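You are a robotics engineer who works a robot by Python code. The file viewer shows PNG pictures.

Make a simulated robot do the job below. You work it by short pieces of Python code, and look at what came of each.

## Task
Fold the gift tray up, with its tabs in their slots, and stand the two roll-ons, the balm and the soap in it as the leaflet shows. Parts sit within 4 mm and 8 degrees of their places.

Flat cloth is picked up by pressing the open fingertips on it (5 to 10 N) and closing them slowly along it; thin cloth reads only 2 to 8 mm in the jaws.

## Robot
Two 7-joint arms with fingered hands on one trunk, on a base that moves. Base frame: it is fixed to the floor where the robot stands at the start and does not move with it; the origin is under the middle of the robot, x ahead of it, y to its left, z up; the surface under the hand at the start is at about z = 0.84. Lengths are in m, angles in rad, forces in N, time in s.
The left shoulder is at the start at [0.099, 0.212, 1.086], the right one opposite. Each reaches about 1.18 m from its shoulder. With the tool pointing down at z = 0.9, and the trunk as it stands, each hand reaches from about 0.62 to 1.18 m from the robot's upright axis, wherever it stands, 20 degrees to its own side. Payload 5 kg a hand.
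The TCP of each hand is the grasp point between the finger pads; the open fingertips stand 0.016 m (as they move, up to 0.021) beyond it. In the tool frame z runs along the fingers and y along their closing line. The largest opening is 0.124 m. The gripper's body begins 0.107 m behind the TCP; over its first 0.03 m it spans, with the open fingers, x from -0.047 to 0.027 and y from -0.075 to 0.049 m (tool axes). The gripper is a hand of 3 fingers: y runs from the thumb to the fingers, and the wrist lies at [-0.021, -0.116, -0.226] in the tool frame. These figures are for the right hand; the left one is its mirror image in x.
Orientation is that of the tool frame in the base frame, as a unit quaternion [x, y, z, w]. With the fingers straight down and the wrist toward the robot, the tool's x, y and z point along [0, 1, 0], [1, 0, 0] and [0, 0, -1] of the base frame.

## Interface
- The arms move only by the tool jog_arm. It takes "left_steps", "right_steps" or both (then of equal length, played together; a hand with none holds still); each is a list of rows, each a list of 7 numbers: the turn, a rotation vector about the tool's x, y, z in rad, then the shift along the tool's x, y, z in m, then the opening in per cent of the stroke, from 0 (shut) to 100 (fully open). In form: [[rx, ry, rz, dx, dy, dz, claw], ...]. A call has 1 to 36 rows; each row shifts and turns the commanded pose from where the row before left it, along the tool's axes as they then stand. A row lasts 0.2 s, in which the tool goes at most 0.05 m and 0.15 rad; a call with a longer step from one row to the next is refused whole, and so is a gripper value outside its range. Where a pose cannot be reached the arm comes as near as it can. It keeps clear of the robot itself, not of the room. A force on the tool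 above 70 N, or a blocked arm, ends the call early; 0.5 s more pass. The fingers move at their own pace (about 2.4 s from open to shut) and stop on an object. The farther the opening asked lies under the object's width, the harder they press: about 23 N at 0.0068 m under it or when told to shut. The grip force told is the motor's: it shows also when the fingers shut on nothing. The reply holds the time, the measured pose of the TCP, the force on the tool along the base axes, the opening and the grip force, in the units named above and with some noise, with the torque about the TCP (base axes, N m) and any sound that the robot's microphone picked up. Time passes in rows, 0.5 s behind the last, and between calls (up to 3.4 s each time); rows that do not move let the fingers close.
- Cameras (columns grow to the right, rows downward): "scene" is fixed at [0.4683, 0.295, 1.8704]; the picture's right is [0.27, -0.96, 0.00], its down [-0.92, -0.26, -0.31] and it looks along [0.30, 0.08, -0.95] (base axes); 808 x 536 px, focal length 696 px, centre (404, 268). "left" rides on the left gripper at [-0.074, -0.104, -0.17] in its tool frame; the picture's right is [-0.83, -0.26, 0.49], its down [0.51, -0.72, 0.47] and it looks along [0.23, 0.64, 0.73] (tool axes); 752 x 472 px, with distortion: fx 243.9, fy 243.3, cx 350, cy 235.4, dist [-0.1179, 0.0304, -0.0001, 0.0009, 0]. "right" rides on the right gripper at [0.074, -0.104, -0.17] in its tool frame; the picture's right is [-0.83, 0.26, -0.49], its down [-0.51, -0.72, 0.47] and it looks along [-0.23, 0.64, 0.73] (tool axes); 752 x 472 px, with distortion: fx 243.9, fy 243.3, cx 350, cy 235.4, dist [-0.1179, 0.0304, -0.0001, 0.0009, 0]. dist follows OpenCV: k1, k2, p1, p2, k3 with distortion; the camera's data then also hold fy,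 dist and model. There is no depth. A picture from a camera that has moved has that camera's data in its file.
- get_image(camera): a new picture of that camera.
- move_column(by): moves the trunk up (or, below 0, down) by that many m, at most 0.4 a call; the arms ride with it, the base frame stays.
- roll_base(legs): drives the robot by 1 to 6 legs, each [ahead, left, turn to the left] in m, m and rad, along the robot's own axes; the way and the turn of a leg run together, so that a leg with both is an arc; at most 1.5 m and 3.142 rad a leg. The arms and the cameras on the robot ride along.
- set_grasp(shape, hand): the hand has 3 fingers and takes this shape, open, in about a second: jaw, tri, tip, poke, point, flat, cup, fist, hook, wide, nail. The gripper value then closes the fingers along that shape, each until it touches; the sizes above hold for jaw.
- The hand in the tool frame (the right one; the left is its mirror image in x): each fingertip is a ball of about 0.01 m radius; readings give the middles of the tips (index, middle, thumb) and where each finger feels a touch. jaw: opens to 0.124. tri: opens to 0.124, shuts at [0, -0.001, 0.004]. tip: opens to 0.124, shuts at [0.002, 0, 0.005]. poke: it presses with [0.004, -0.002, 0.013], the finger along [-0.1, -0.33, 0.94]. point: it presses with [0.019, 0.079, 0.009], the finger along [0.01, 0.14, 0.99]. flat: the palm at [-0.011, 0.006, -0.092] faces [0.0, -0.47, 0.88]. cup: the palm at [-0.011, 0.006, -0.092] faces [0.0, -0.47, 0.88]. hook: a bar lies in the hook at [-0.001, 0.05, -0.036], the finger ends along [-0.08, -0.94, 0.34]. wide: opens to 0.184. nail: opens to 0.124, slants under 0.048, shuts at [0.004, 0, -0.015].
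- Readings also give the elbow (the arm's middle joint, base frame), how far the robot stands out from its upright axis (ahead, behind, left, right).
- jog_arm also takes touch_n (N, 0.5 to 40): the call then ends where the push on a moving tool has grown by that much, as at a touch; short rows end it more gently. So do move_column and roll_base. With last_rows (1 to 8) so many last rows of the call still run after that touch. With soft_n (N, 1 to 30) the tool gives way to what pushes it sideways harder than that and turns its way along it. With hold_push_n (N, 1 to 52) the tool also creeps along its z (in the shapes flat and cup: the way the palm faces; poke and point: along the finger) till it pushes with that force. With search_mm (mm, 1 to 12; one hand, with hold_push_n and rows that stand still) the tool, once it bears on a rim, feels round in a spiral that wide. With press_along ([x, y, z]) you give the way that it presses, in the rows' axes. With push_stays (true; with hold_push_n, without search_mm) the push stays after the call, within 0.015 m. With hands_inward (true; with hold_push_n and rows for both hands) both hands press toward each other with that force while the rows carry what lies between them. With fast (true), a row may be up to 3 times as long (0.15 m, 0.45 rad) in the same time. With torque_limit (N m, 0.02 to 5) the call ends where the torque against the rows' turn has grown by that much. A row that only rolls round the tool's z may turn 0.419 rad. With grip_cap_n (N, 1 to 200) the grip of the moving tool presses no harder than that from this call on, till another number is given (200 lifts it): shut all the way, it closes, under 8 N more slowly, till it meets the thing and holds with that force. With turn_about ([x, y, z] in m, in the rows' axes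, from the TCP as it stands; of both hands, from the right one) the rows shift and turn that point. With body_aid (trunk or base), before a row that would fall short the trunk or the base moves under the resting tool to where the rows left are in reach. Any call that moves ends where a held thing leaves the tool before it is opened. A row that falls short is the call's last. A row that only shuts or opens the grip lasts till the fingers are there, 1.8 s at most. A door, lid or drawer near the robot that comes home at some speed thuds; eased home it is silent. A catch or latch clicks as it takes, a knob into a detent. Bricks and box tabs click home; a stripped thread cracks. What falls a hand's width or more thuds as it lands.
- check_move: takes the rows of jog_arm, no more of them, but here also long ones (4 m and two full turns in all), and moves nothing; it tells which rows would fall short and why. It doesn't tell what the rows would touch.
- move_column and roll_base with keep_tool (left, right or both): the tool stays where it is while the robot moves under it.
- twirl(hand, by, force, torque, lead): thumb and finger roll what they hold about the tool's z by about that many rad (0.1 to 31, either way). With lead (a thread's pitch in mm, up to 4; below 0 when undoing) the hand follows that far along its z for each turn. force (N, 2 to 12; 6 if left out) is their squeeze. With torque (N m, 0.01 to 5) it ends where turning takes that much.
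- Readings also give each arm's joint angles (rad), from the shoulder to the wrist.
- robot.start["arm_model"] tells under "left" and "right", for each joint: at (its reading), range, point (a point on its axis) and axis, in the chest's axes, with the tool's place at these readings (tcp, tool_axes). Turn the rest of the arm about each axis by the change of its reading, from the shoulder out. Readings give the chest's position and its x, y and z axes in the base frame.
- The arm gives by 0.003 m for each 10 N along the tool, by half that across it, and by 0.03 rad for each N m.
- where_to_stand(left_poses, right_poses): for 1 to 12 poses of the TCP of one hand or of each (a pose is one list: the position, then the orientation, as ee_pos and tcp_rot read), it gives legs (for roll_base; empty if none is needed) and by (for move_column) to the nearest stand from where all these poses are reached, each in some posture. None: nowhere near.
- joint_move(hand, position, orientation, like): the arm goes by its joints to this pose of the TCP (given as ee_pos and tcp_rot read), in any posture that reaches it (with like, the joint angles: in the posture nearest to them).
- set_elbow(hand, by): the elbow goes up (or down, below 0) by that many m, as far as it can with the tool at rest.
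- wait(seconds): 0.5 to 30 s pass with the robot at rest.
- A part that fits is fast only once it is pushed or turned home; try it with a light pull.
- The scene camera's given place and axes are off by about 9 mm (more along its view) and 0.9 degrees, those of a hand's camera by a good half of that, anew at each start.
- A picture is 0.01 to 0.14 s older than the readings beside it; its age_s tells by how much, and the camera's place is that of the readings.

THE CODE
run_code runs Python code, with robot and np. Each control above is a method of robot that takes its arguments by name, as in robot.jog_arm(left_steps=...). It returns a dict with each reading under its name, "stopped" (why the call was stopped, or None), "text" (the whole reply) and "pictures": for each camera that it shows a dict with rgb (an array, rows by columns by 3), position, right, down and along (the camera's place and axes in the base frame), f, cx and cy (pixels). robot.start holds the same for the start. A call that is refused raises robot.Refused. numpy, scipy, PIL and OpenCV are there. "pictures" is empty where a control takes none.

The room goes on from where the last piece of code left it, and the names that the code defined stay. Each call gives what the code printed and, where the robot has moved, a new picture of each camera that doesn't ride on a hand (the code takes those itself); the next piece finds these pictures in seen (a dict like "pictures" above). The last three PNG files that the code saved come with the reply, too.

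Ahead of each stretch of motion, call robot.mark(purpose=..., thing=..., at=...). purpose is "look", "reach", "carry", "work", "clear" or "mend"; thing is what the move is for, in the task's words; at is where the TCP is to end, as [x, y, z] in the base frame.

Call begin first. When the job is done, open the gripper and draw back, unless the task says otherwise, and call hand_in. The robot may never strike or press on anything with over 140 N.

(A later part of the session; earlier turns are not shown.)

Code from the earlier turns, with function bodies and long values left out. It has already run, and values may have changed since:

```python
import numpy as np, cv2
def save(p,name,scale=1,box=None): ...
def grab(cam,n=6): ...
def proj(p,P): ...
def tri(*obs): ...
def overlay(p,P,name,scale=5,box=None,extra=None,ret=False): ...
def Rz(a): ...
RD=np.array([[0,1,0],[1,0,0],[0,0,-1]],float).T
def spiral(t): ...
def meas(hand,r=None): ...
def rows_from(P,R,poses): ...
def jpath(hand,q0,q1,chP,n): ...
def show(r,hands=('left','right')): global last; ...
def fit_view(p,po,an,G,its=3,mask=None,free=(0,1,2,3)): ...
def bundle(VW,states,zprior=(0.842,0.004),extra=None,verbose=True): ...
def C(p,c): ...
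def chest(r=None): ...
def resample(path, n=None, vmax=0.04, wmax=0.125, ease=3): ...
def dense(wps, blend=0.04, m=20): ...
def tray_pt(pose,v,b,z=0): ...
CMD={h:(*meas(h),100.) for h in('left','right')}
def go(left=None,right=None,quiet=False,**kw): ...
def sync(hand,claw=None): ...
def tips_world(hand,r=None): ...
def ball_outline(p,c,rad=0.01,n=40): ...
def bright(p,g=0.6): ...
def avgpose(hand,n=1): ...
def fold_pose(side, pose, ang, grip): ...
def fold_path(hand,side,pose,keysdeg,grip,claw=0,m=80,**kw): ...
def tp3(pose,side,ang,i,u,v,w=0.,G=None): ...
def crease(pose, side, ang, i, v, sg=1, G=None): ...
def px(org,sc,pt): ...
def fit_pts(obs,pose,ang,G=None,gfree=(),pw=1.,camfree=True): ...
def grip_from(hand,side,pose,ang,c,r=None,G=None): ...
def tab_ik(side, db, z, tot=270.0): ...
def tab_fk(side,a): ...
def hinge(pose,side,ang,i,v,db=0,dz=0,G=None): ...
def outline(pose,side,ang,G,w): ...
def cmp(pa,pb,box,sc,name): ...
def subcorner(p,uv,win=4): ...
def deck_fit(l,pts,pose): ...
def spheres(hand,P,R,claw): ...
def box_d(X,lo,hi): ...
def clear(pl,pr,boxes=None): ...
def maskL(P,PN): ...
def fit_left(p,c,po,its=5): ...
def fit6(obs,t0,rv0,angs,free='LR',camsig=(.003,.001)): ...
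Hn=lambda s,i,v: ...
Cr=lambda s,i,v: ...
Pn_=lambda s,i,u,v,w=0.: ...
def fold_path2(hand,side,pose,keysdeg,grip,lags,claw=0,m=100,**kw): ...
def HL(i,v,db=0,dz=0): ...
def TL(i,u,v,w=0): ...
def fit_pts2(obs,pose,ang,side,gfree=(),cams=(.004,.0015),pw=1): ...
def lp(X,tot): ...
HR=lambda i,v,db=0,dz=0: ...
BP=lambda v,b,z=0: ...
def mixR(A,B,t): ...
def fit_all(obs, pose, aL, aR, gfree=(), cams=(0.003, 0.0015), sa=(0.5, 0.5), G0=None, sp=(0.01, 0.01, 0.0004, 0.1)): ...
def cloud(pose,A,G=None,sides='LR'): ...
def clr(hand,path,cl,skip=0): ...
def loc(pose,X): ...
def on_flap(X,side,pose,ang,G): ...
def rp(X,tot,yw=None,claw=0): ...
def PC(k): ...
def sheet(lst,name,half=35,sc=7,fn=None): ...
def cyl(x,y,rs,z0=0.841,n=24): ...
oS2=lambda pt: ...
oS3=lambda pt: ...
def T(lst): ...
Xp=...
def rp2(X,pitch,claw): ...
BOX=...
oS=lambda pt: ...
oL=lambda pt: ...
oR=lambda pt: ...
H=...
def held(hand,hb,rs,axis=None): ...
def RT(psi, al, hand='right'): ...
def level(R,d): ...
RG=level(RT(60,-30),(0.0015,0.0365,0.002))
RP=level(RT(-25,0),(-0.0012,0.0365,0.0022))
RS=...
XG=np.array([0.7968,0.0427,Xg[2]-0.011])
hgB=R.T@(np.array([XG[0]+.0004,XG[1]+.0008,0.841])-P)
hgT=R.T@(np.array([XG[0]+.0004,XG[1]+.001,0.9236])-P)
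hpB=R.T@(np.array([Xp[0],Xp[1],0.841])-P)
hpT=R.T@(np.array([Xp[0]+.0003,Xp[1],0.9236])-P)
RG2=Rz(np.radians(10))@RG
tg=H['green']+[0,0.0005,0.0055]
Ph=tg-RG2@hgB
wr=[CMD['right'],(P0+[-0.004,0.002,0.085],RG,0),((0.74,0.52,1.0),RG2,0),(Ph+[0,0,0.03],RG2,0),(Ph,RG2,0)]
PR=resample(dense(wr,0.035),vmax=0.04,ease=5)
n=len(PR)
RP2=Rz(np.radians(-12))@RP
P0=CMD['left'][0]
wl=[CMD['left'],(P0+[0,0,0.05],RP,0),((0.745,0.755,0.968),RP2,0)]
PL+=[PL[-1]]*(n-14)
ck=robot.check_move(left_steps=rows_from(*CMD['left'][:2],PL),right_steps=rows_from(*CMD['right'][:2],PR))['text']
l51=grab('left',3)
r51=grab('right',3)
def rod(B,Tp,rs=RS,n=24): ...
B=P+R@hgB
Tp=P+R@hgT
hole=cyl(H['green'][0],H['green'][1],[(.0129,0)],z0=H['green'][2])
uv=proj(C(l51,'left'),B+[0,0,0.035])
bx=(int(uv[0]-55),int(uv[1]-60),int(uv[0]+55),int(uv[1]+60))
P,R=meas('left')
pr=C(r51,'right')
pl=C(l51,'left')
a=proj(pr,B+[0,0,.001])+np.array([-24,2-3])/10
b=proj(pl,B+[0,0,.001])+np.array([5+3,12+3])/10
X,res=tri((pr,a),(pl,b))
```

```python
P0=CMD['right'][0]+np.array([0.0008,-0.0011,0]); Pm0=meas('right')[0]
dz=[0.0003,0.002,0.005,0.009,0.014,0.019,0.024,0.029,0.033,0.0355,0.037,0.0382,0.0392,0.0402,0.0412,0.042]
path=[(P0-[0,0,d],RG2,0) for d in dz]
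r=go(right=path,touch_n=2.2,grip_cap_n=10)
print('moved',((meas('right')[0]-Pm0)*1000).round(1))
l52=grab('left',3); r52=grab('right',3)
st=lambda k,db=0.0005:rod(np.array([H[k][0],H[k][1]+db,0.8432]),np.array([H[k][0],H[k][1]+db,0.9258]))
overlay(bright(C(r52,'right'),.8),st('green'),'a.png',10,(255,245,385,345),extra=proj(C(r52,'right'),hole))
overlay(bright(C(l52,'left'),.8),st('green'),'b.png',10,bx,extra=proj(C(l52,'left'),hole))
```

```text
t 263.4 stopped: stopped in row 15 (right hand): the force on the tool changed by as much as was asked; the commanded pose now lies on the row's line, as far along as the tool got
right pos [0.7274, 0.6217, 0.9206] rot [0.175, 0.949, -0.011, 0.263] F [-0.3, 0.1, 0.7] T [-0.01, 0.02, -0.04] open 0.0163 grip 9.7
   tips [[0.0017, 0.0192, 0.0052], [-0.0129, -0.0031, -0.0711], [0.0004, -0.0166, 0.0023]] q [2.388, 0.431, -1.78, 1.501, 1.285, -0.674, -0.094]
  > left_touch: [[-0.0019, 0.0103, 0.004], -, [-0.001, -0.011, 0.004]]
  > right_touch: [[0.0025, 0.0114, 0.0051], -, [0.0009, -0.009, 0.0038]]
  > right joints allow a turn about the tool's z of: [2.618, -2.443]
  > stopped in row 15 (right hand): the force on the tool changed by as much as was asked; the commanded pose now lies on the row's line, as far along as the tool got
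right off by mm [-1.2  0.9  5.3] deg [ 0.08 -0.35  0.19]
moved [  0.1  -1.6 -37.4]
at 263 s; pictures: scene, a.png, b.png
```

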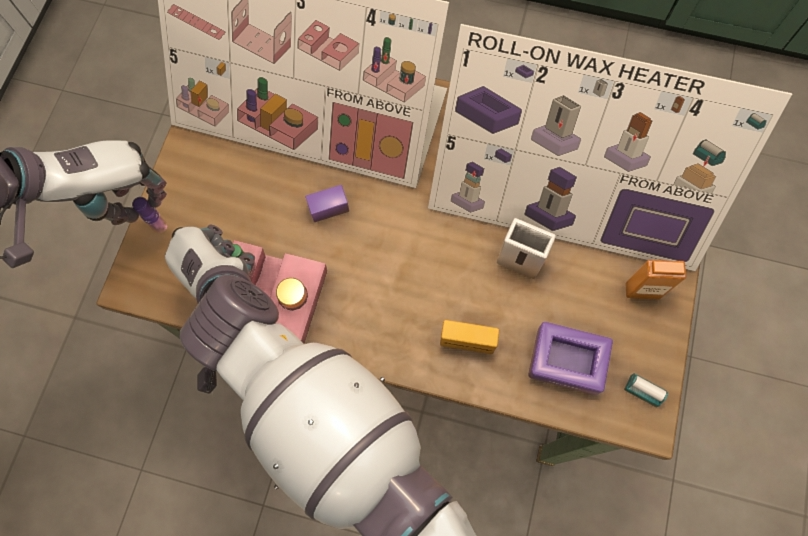

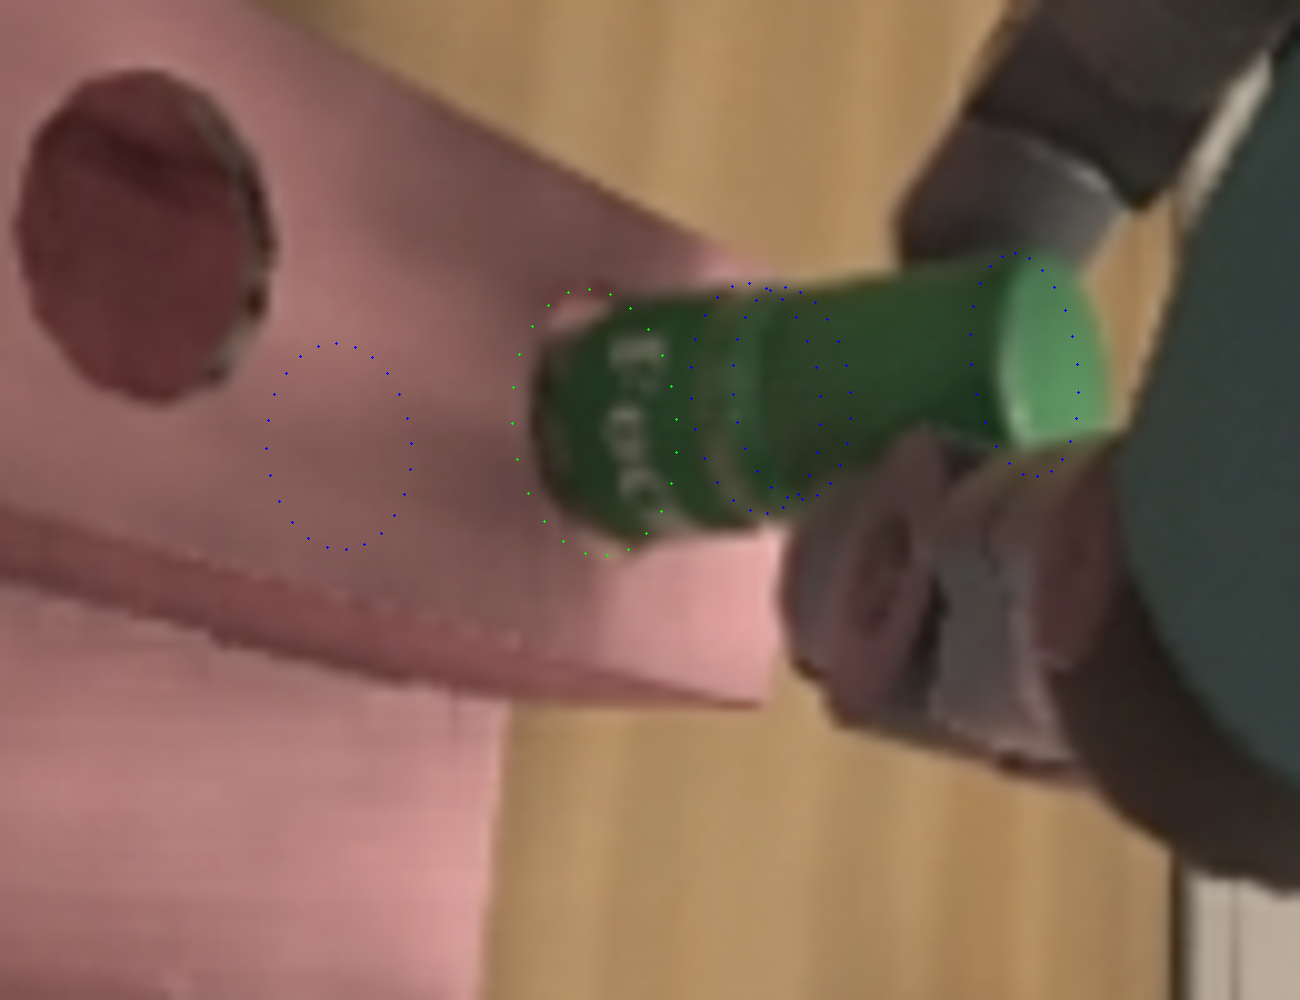

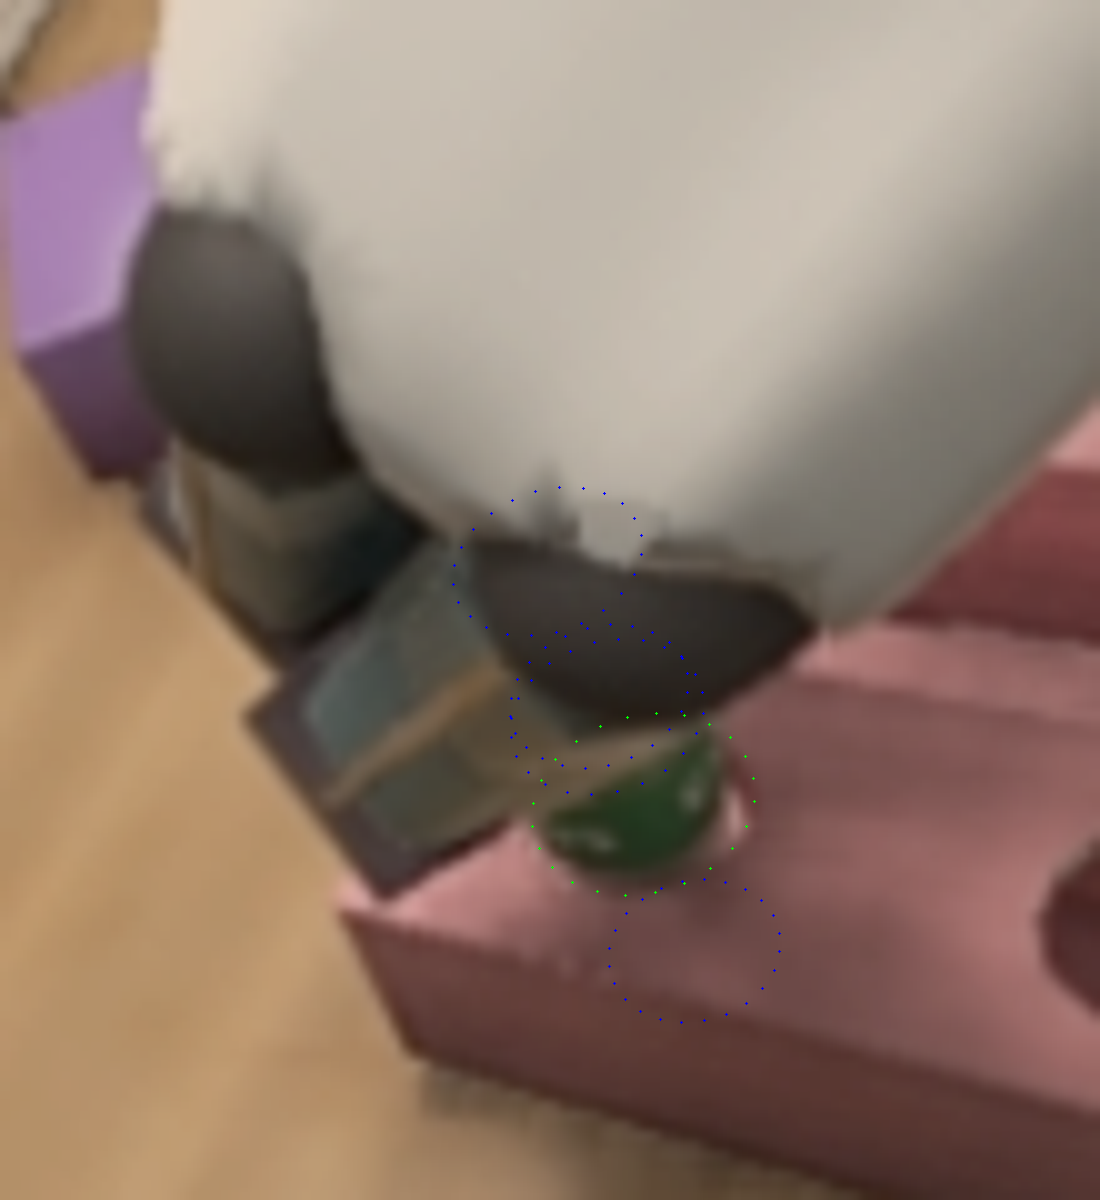

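```python
Pm=meas('right')[0]; CMD['right']=(Pm+[0.001,-0.0009,-0.001],RG2,0); P0=CMD['right'][0]; zt=RG2[:,2]
op=[(P0+[0,0,-0.0007],RG2,0),(P0+[0,0,-0.0007],RG2,28),(P0+[0,0,-0.0007],RG2,28),(P0-zt*0.004,RG2,28),(P0-zt*0.016,RG2,28),(P0-zt*0.034,RG2,28)]
XS=np.array([0.7082,0.2685,0.881]); cS=np.array([0.0,-0.0005,0.004])
RS_=level(RT(96,0),(0.0005,0.096,0.002)); PS=XS-RS_@cS
wr=[op[-1],(P0-zt*0.065+[0,-0.01,0],RG2,30),((0.70,0.36,0.975),mixR(RG2,RS_,0.8),65),(PS+[0,0,0.065],RS_,75),(PS+[0,0,0.042],RS_,75)]
PR=resample(dense(wr,0.04),vmax=0.036,ease=4); n=len(PR); print(n)
RP3=Rz(np.radians(-13))@RP2
Pl,Rl=meas('left'); hpB2=hpB+np.array([0,0.0015,0]); tp=H['purple']+[0,0.0005,0.0055]; Php=tp-RP3@hpB2
wl=[CMD['left'],((0.68,0.66,0.972),RP3,0),(Php+[0,0,0.012],RP3,0),(Php,RP3,0)]
PL=[CMD['left']]*5+resample(dense(wl,0.03),n=n-5,ease=4)
BOX['green']=([0.718,0.612,0.84],[0.74,0.634,0.926]); 
clear(PL,PR); print([np.round((p[0]+p[1]@hpB2),3).tolist() for p in PL[5:]])
ck=robot.check_move(left_steps=rows_from(*CMD['left'][:2],[CMD['left']]*6+PL),right_steps=rows_from(*CMD['right'][:2],op+PR))['text']; print(ck[:200])
```

```text
14
hands [51, 60, 79, 106, 135, 159, 177, 190, 197, 207, 216, 223, 223, 223]
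L [108, 108, 108, 108, 108, 102, 91, 76, 57, 45, 43, 46, 45, 41]
R [19, 30, 35, 42, 63, 90, 105, 79, 62, 56, 47, 37, 25, 16]
[[0.742, 0.749, 0.893], [0.734, 0.738, 0.893], [0.723, 0.721, 0.894], [0.708, 0.699, 0.895], [0.692, 0.677, 0.896], [0.679, 0.653, 0.896], [0.672, 0.634, 0.896], [0.669, 0.623, 0.891], [0.669, 0.623, 0.884]]
every row is in reach
left fingertips at the last pose, as now bent (base frame): [[0.678, 0.61, 0.955], [0.673, 0.637, 1.029], [0.655, 0.639, 0.955]]
right fingertips at the last pose, as now bent (b
at 263 s; pictures: scene
```

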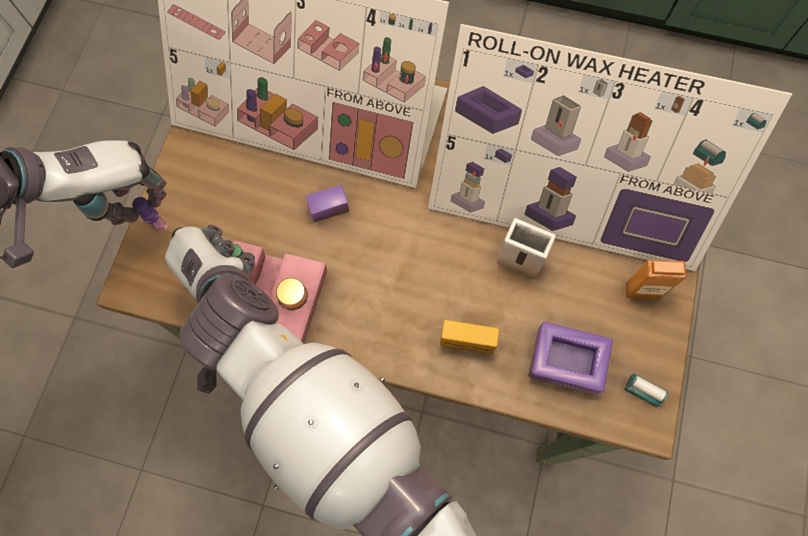

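```python
robot.mark(purpose='clear',thing='green roll-on',at=op[-1][0].tolist())
r=go(right=op)
robot.mark(purpose='carry',thing='purple roll-on (right hand goes on to the soap)',at=(Php-[0,0,0.04]).tolist())
r=go(left=PL,right=PR)
l53=grab('left',3); r53=grab('right',4); s53=grab('scene',4)
P,R=meas('left'); B=P+R@hpB2; Tp=P+R@hpT; print('bottom rel hole',((B-H['purple'])*1000).round(1),'top',((Tp-H['purple'])*1000).round(1))
hole=cyl(H['purple'][0],H['purple'][1],[(.0129,0)],z0=H['purple'][2])
overlay(bright(C(l53,'left'),.8),rod(B,Tp),'a.png',10,(315,250,425,350),extra=proj(C(l53,'left'),hole))
uv=proj(C(r53,'right'),B+[0.02,0,0.03]); bxr=(int(uv[0]-45),int(uv[1]-40),int(uv[0]+45),int(uv[1]+40)); print(bxr)
overlay(bright(C(r53,'right'),.8),rod(B,Tp),'b.png',12,bxr,extra=proj(C(r53,'right'),hole))
overlay(C(s53,'scene'),np.vstack([rod(B,Tp),st('green')]),'c.png',12,(185,225,275,325),extra=proj(C(s53,'scene'),hole))
```

```text
t 266.1 stopped: None
right pos [0.7099, 0.6262, 0.9477] rot [0.176, 0.95, -0.013, 0.258] F [-0.2, -0.2, -0.2] T [0.0, 0.02, 0.01] open 0.0345 grip 0.1
   tips [[0.0006, 0.0269, 0.0051], [-0.0116, -0.0038, -0.0563], [0.0006, -0.028, 0.0043]] q [2.419, 0.442, -1.756, 1.543, 1.302, -0.724, -0.079]
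  > left_touch: [[-0.0021, 0.0103, 0.0036], -, [-0.0011, -0.0104, 0.0042]]
  > right joints allow a turn about the tool's z of: [2.443, -2.618]
right off by mm [-1.9  1.5 -1.3] deg [-0.01  0.27  0.03]
t 269.3 stopped: None
left pos [0.6677, 0.6232, 0.9581] rot [0.939, 0.343, 0.007, 0.026] F [-0.6, -0.4, -0.2] T [-0.02, -0.02, 0.02] open 0.0185 grip 7.1
   tips [[-0.0025, 0.0172, 0.0047], [0.0123, -0.0026, -0.0703], [-0.0003, -0.0201, 0.0034]] q [1.918, 0.586, -0.925, 1.541, 1.337, -1.333, -0.058]
right pos [0.7096, 0.2707, 0.9294] rot [-0.053, 0.999, 0.009, 0.0] F [-0.4, 1.0, 0.5] T [-0.02, 0.0, -0.01] open 0.0923 grip 0.0
   tips [[-0.0002, 0.0562, 0.0054], [-0.0116, -0.0038, -0.0563], [-0.0004, -0.0569, 0.0039]] q [2.26, 0.632, -1.518, 0.867, 2.206, -1.564, -1.407]
  > left_touch: [[-0.0024, 0.0099, 0.0047], -, [-0.0017, -0.0114, 0.004]]
  > left joints allow a turn about the tool's z of: [2.618, -3.316]
  > right joints allow a turn about the tool's z of: [4.189, -0.524]
left off by mm [-0.2  0.1 -1. ] deg [0.18 0.36 0.13]
right off by mm [1.4 1.8 2.4] deg [-0.16 -0.08  0.07]
bottom rel hole [-0.7  0.8  4.5] top [-0.6  2.1 87. ]
(356, 96, 446, 176)
at 269 s; pictures: scene, a.png, b.png, c.png
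```

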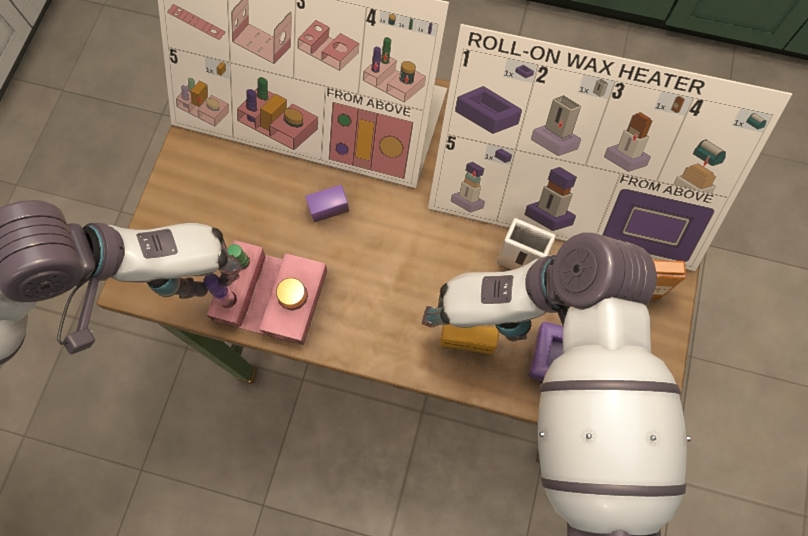

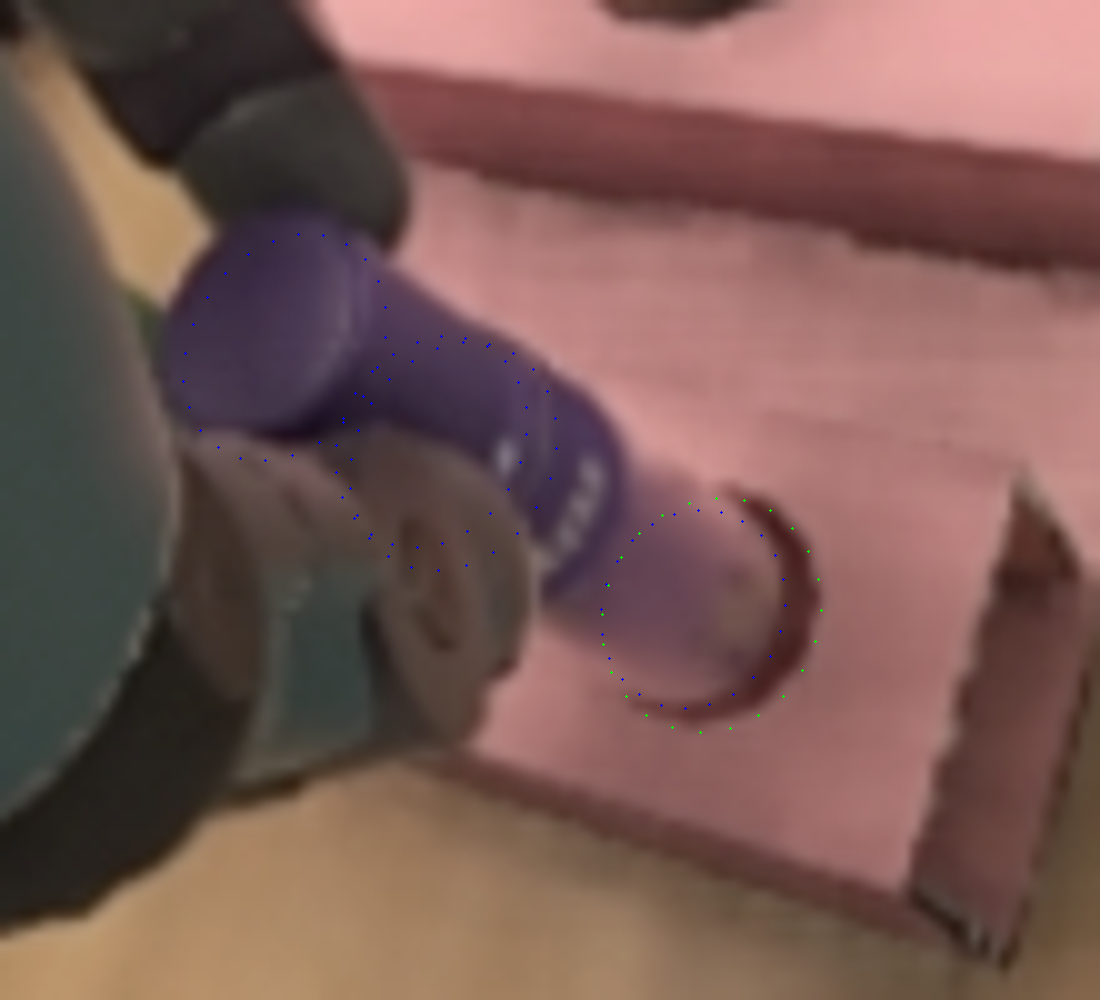

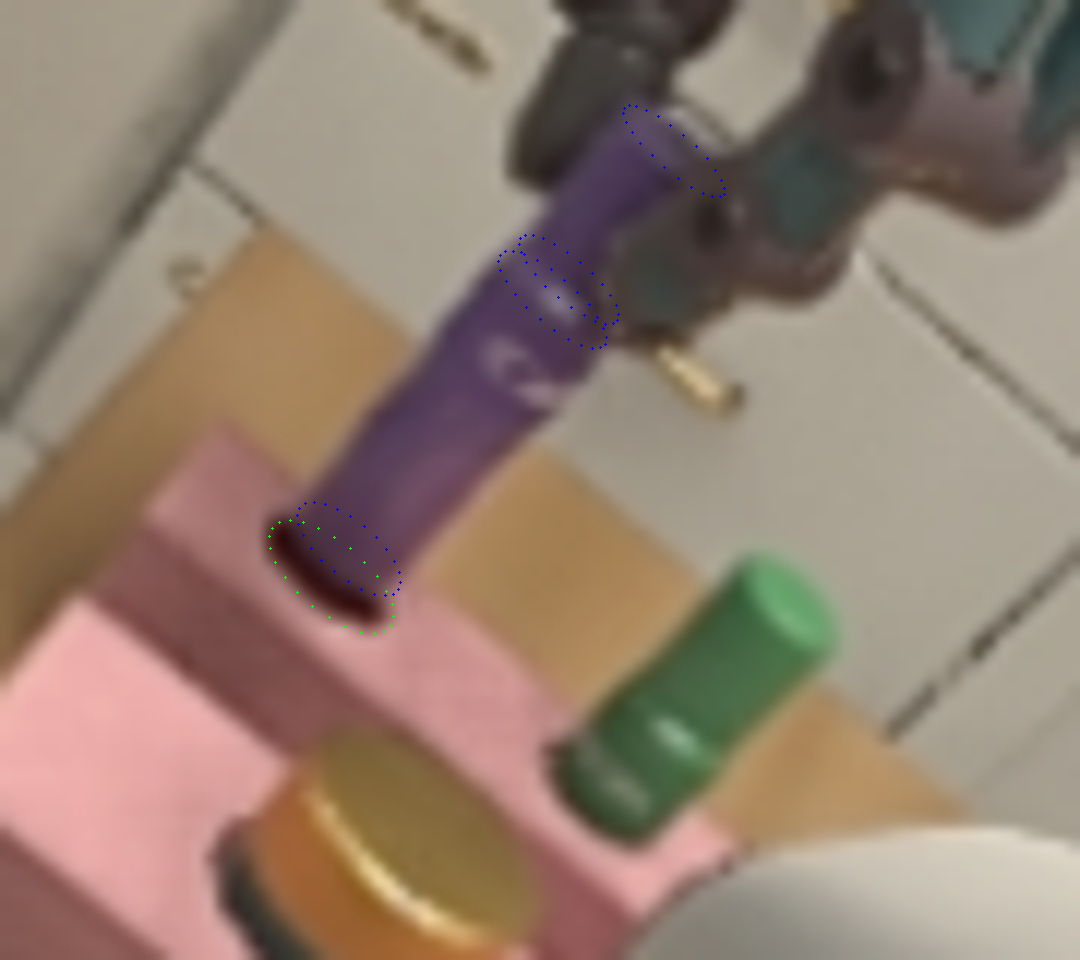

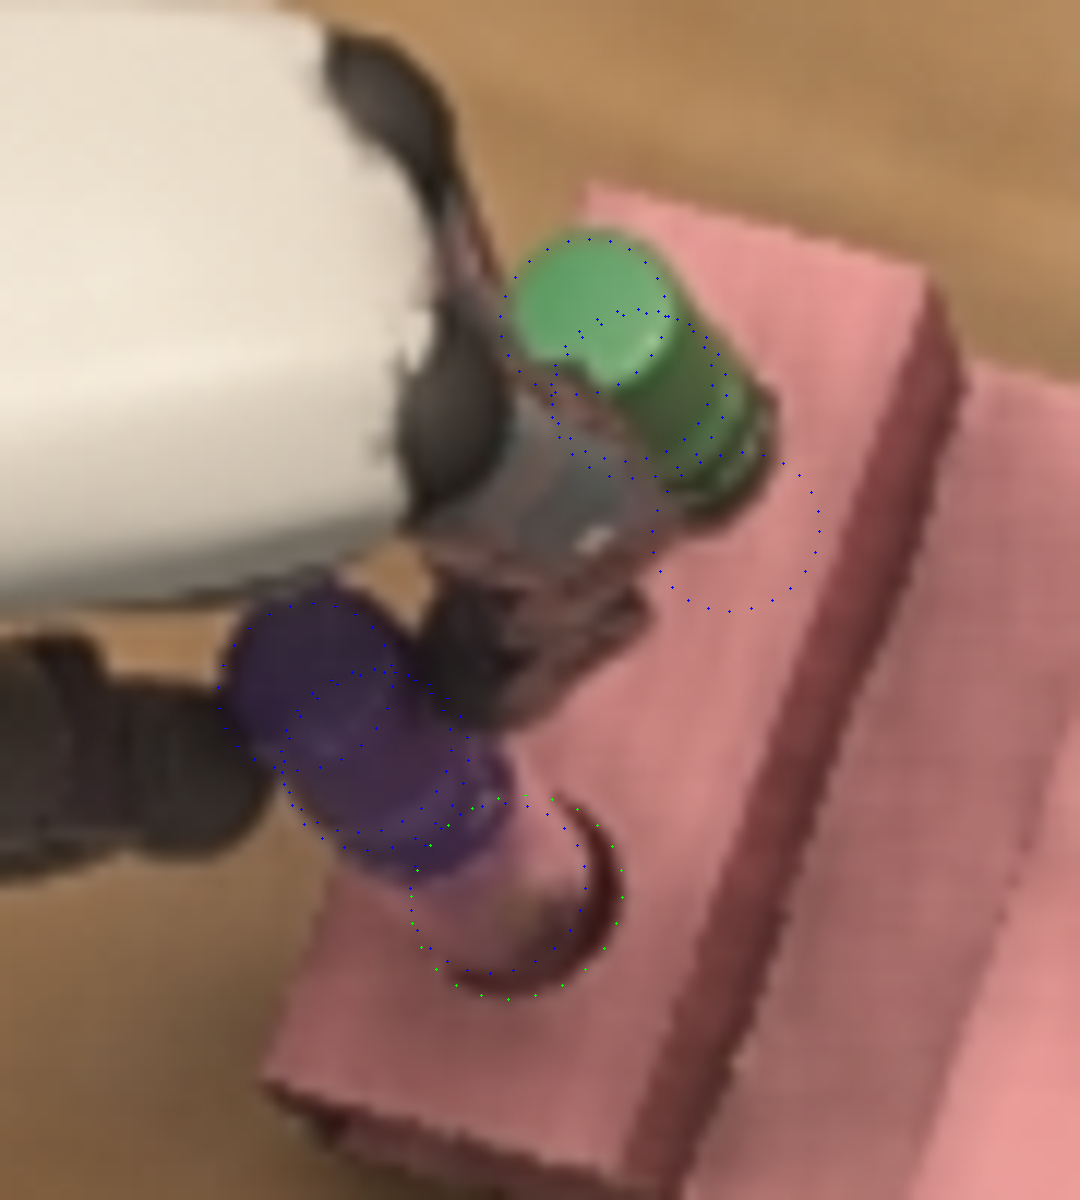

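```python
P0=CMD['left'][0]+np.array([0.0004,-0.0003,0]); Pm0=meas('left')[0]
dz=[0.001,0.004,0.008,0.013,0.018,0.023,0.028,0.0325,0.036,0.038,0.0393,0.0404,0.0414,0.0424,0.0434]
path=[(P0-[0,0,d],RP3,0) for d in dz]
robot.mark(purpose='carry',thing='purple roll-on',at=(P0-[0,0,0.04]).tolist())
r=go(left=path,touch_n=2.2)
print('moved',((meas('left')[0]-Pm0)*1000).round(1))
l54=grab('left',3); r54=grab('right',4); s54=grab('scene',4)
overlay(C(s54,'scene'),np.vstack([st('purple'),st('green')]),'c.png',10,(185,225,275,325),extra=proj(C(s54,'scene'),hole))
overlay(bright(C(r54,'right'),.8),np.vstack([st('purple'),st('green')]),'b.png',10,bxr,extra=proj(C(r54,'right'),hole))
def boxpts(c,yw,L=.078,Wd=.027,Hh=.053,n=9):
    P=[]
    for t in np.linspace(-1,1,n):
        for a in(-1,1):
            for b in(-1,1): P+=[(t,a,b),(a,t,b),(a,b,t)]
    P=np.array(P)*[L/2,Wd/2,Hh/2]+[0,0,Hh/2]; return P@Rz(yw).T+c
overlay(bright(C(r54,'right'),.8),np.vstack([boxpts(np.array([0.7082,0.2685,0.841]),np.radians(96)),tips_world('right')]),'a.png',7,(270,230,410,390))
```

```text
t 272.8 stopped: stopped in row 15 (left hand): the force on the tool changed by as much as was asked; the commanded pose now lies on the row's line, as far along as the tool got
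left pos [0.6691, 0.6246, 0.9185] rot [0.939, 0.343, 0.008, 0.027] F [0.0, 0.3, 1.0] T [0.03, 0.0, 0.02] open 0.0186 grip 7.1
   tips [[-0.0025, 0.0172, 0.0047], [0.0123, -0.0026, -0.0703], [-0.0003, -0.0201, 0.0034]] q [1.861, 0.593, -0.93, 1.553, 1.307, -1.292, -0.07]
  > left_touch: [[-0.0015, 0.0099, 0.0044], -, [-0.001, -0.0105, 0.0038]]
  > left joints allow a turn about the tool's z of: [2.618, -3.316]
  > stopped in row 15 (left hand): the force on the tool changed by as much as was asked; the commanded pose now lies on the row's line, as far along as the tool got
left off by mm [0.8 1.8 2.8] deg [0.12 0.21 0.13]
moved [  1.4   1.4 -39.6]
at 273 s; pictures: scene, c.png, b.png, a.png
```

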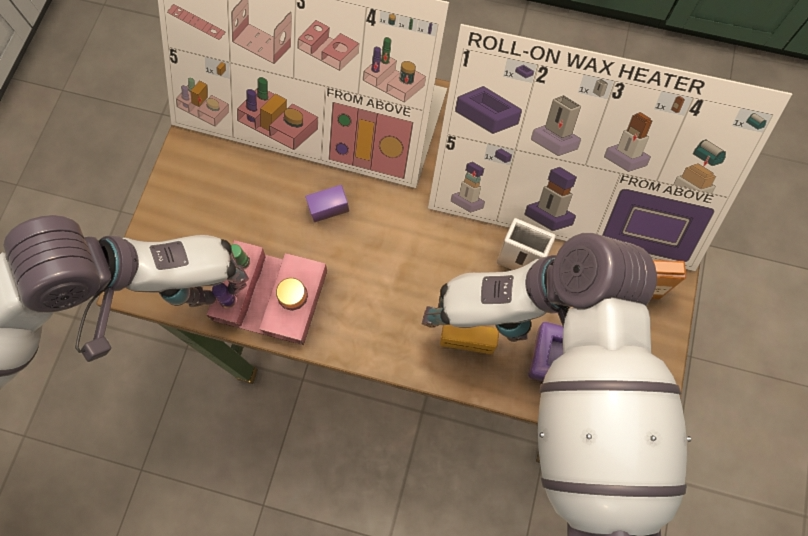

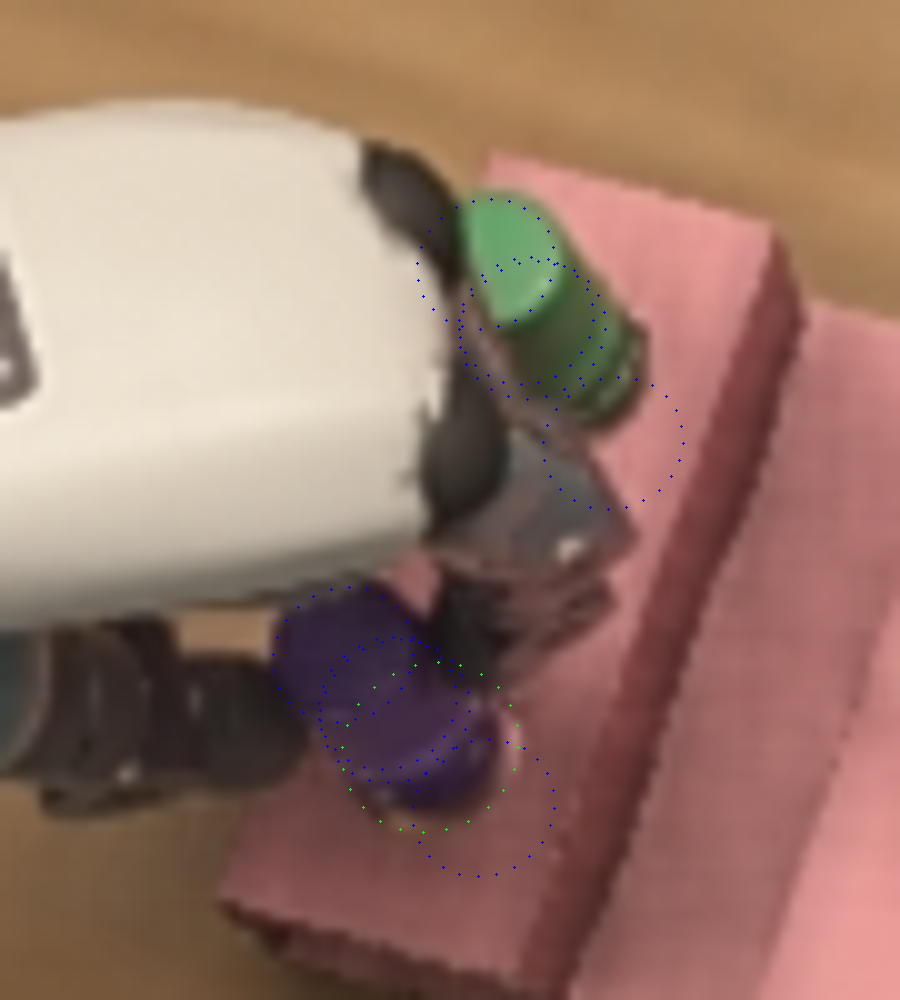

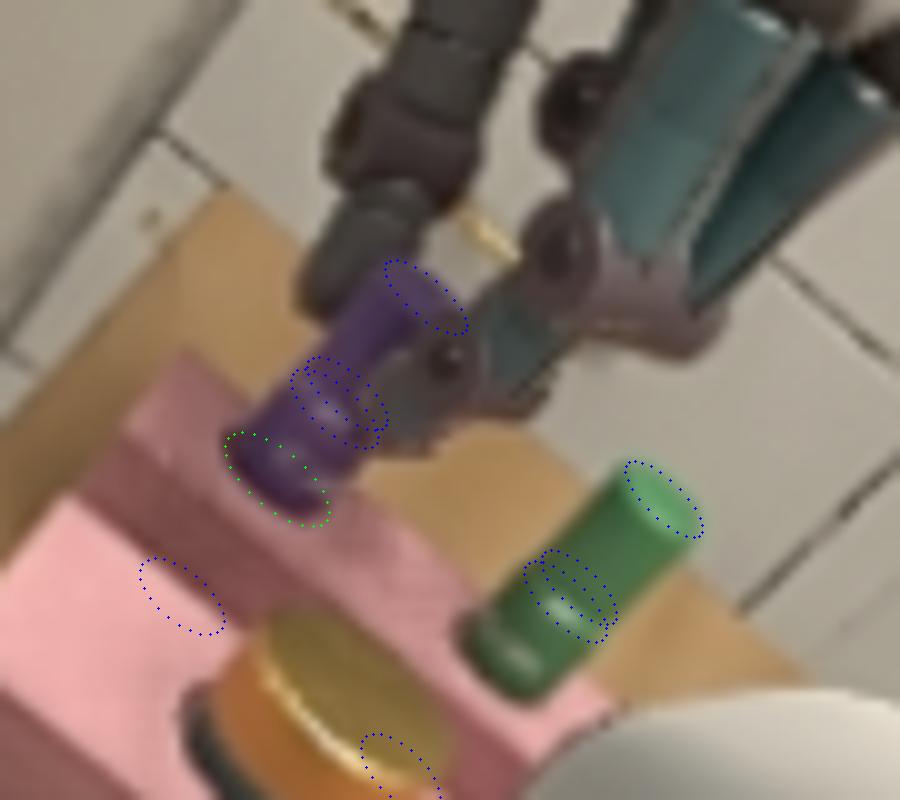

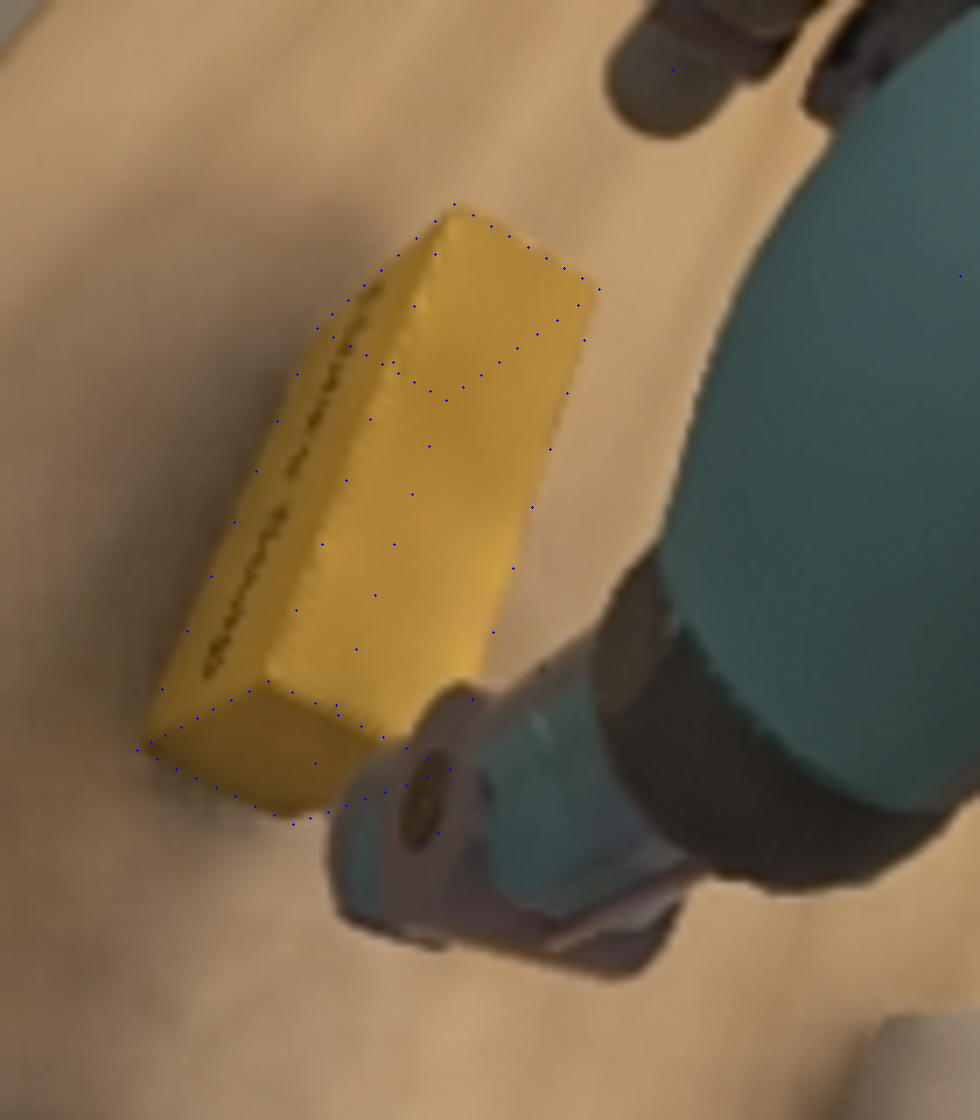

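```python
Pm=meas('left')[0]; CMD['left']=(Pm+[-0.0006,-0.0012,-0.0003],RP3,0); P0=CMD['left'][0]
op=[(P0,RP3,28),(P0,RP3,28),(P0+[0,0,0.004],RP3,28),(P0+[0,0,0.016],RP3,28),(P0+[0,0,0.033],RP3,28)]
robot.mark(purpose='clear',thing='purple roll-on',at=op[-1][0].tolist())
r=go(left=op)
RW2=Rz(np.radians(-45))@RD
PL=resample(dense([CMD['left'],(P0+[0.003,0.02,0.062],RP3,28),((0.715,0.78,0.985),RW2,28)],0.03),n=9,ease=3)
PSc=PS-[0.0008,0.0008,0.0012]
PR=resample(dense([CMD['right'],(PSc,RS_,75)]),n=9,ease=4)
robot.mark(purpose='reach',thing='soap',at=PS.tolist())
r=go(left=PL,right=PR)
print('tips rel',((tips_world('right')[[0,2]]-XS)@Rz(np.radians(96))*1000).round(1).tolist())
```

```text
t 275.4 stopped: None
left pos [0.6671, 0.625, 0.9516] rot [0.939, 0.342, 0.008, 0.027] F [-1.1, -0.5, 0.7] T [0.01, -0.01, -0.01] open 0.0354 grip 0.2
   tips [[-0.0013, 0.0267, 0.0052], [0.0132, -0.0047, -0.0569], [-0.0004, -0.028, 0.0028]] q [1.899, 0.583, -0.915, 1.543, 1.325, -1.332, -0.063]
  > left joints allow a turn about the tool's z of: [2.618, -3.316]
left off by mm [-1.4  1.6  0.4] deg [0.12 0.21 0.02]
t 277.6 stopped: None
left pos [0.7143, 0.7792, 0.9862] rot [0.925, 0.38, 0.002, -0.003] F [0.3, 0.3, 0.2] T [0.03, -0.01, -0.01] open 0.0354 grip 0.0
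   tips [[-0.0013, 0.0267, 0.0052], [0.0132, -0.0047, -0.0569], [-0.0004, -0.028, 0.0028]] q [1.965, 0.67, -0.86, 1.326, 1.391, -1.435, -0.264]
right pos [0.7085, 0.2684, 0.8847] rot [-0.053, 0.999, 0.009, 0.0] F [0.6, -0.1, -0.7] T [0.02, -0.03, -0.02] open 0.0924 grip 0.1
   tips [[-0.0002, 0.0562, 0.0054], [-0.0116, -0.0038, -0.0563], [-0.0001, -0.0583, 0.004]] q [2.199, 0.639, -1.504, 0.881, 2.183, -1.525, -1.431]
  > left joints allow a turn about the tool's z of: [1.222, -3.142]
  > right joints allow a turn about the tool's z of: [4.363, -0.698]
left off by mm [-0.7 -0.8  1.2] deg [ 0.41 -0.08 -0.33]
right off by mm [1.1 0.3 0.9] deg [-0.16 -0.08  0.07]
tips rel [[56.2, -0.4, -0.7], [-58.3, -0.5, -1.3]]
at 278 s; pictures: scene
```

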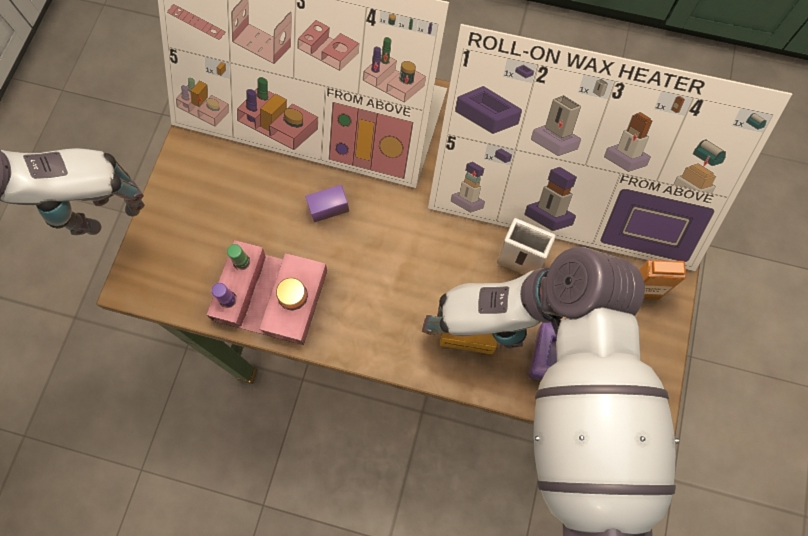

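```python
r=go(right=[(PSc,RS_,50),(PSc,RS_,50)],grip_cap_n=14)
r55=grab('right',3); s55=grab('scene',4); l55=grab('left',3)
SB=np.array([0.7082,0.2685,0.841])
overlay(bright(C(r55,'right'),.8),np.vstack([boxpts(SB,np.radians(96)),tips_world('right')]),'a.png',7,(270,215,420,390))
save(s55,'c.png',6,(190,220,350,370)); save(bright(l55,.8),'b.png',2)
```

```text
t 279.2 stopped: None
right pos [0.709, 0.2684, 0.8841] rot [-0.053, 0.999, 0.008, 0.0] F [0.5, -0.1, 0.7] T [0.0, 0.0, 0.01] open 0.0742 grip 13.5
   tips [[0.0008, 0.0456, 0.0047], [-0.0116, -0.0042, -0.065], [-0.0007, -0.0482, 0.0043]] q [2.199, 0.641, -1.503, 0.883, 2.182, -1.524, -1.431]
  > left_mean force: [-0.07, 0.08, -0.05]
  > right_mean force: [0.23, 0.2, -0.24]
  > right_touch: [[0.0008, 0.0399, 0.0058], -, [0.0002, -0.0395, 0.0039]]
  > right joints allow a turn about the tool's z of: [4.363, -0.698]
right off by mm [1.6 0.3 0.3] deg [-0.27 -0.08  0.07]
at 279 s; pictures: scene, a.png, c.png, b.png
```

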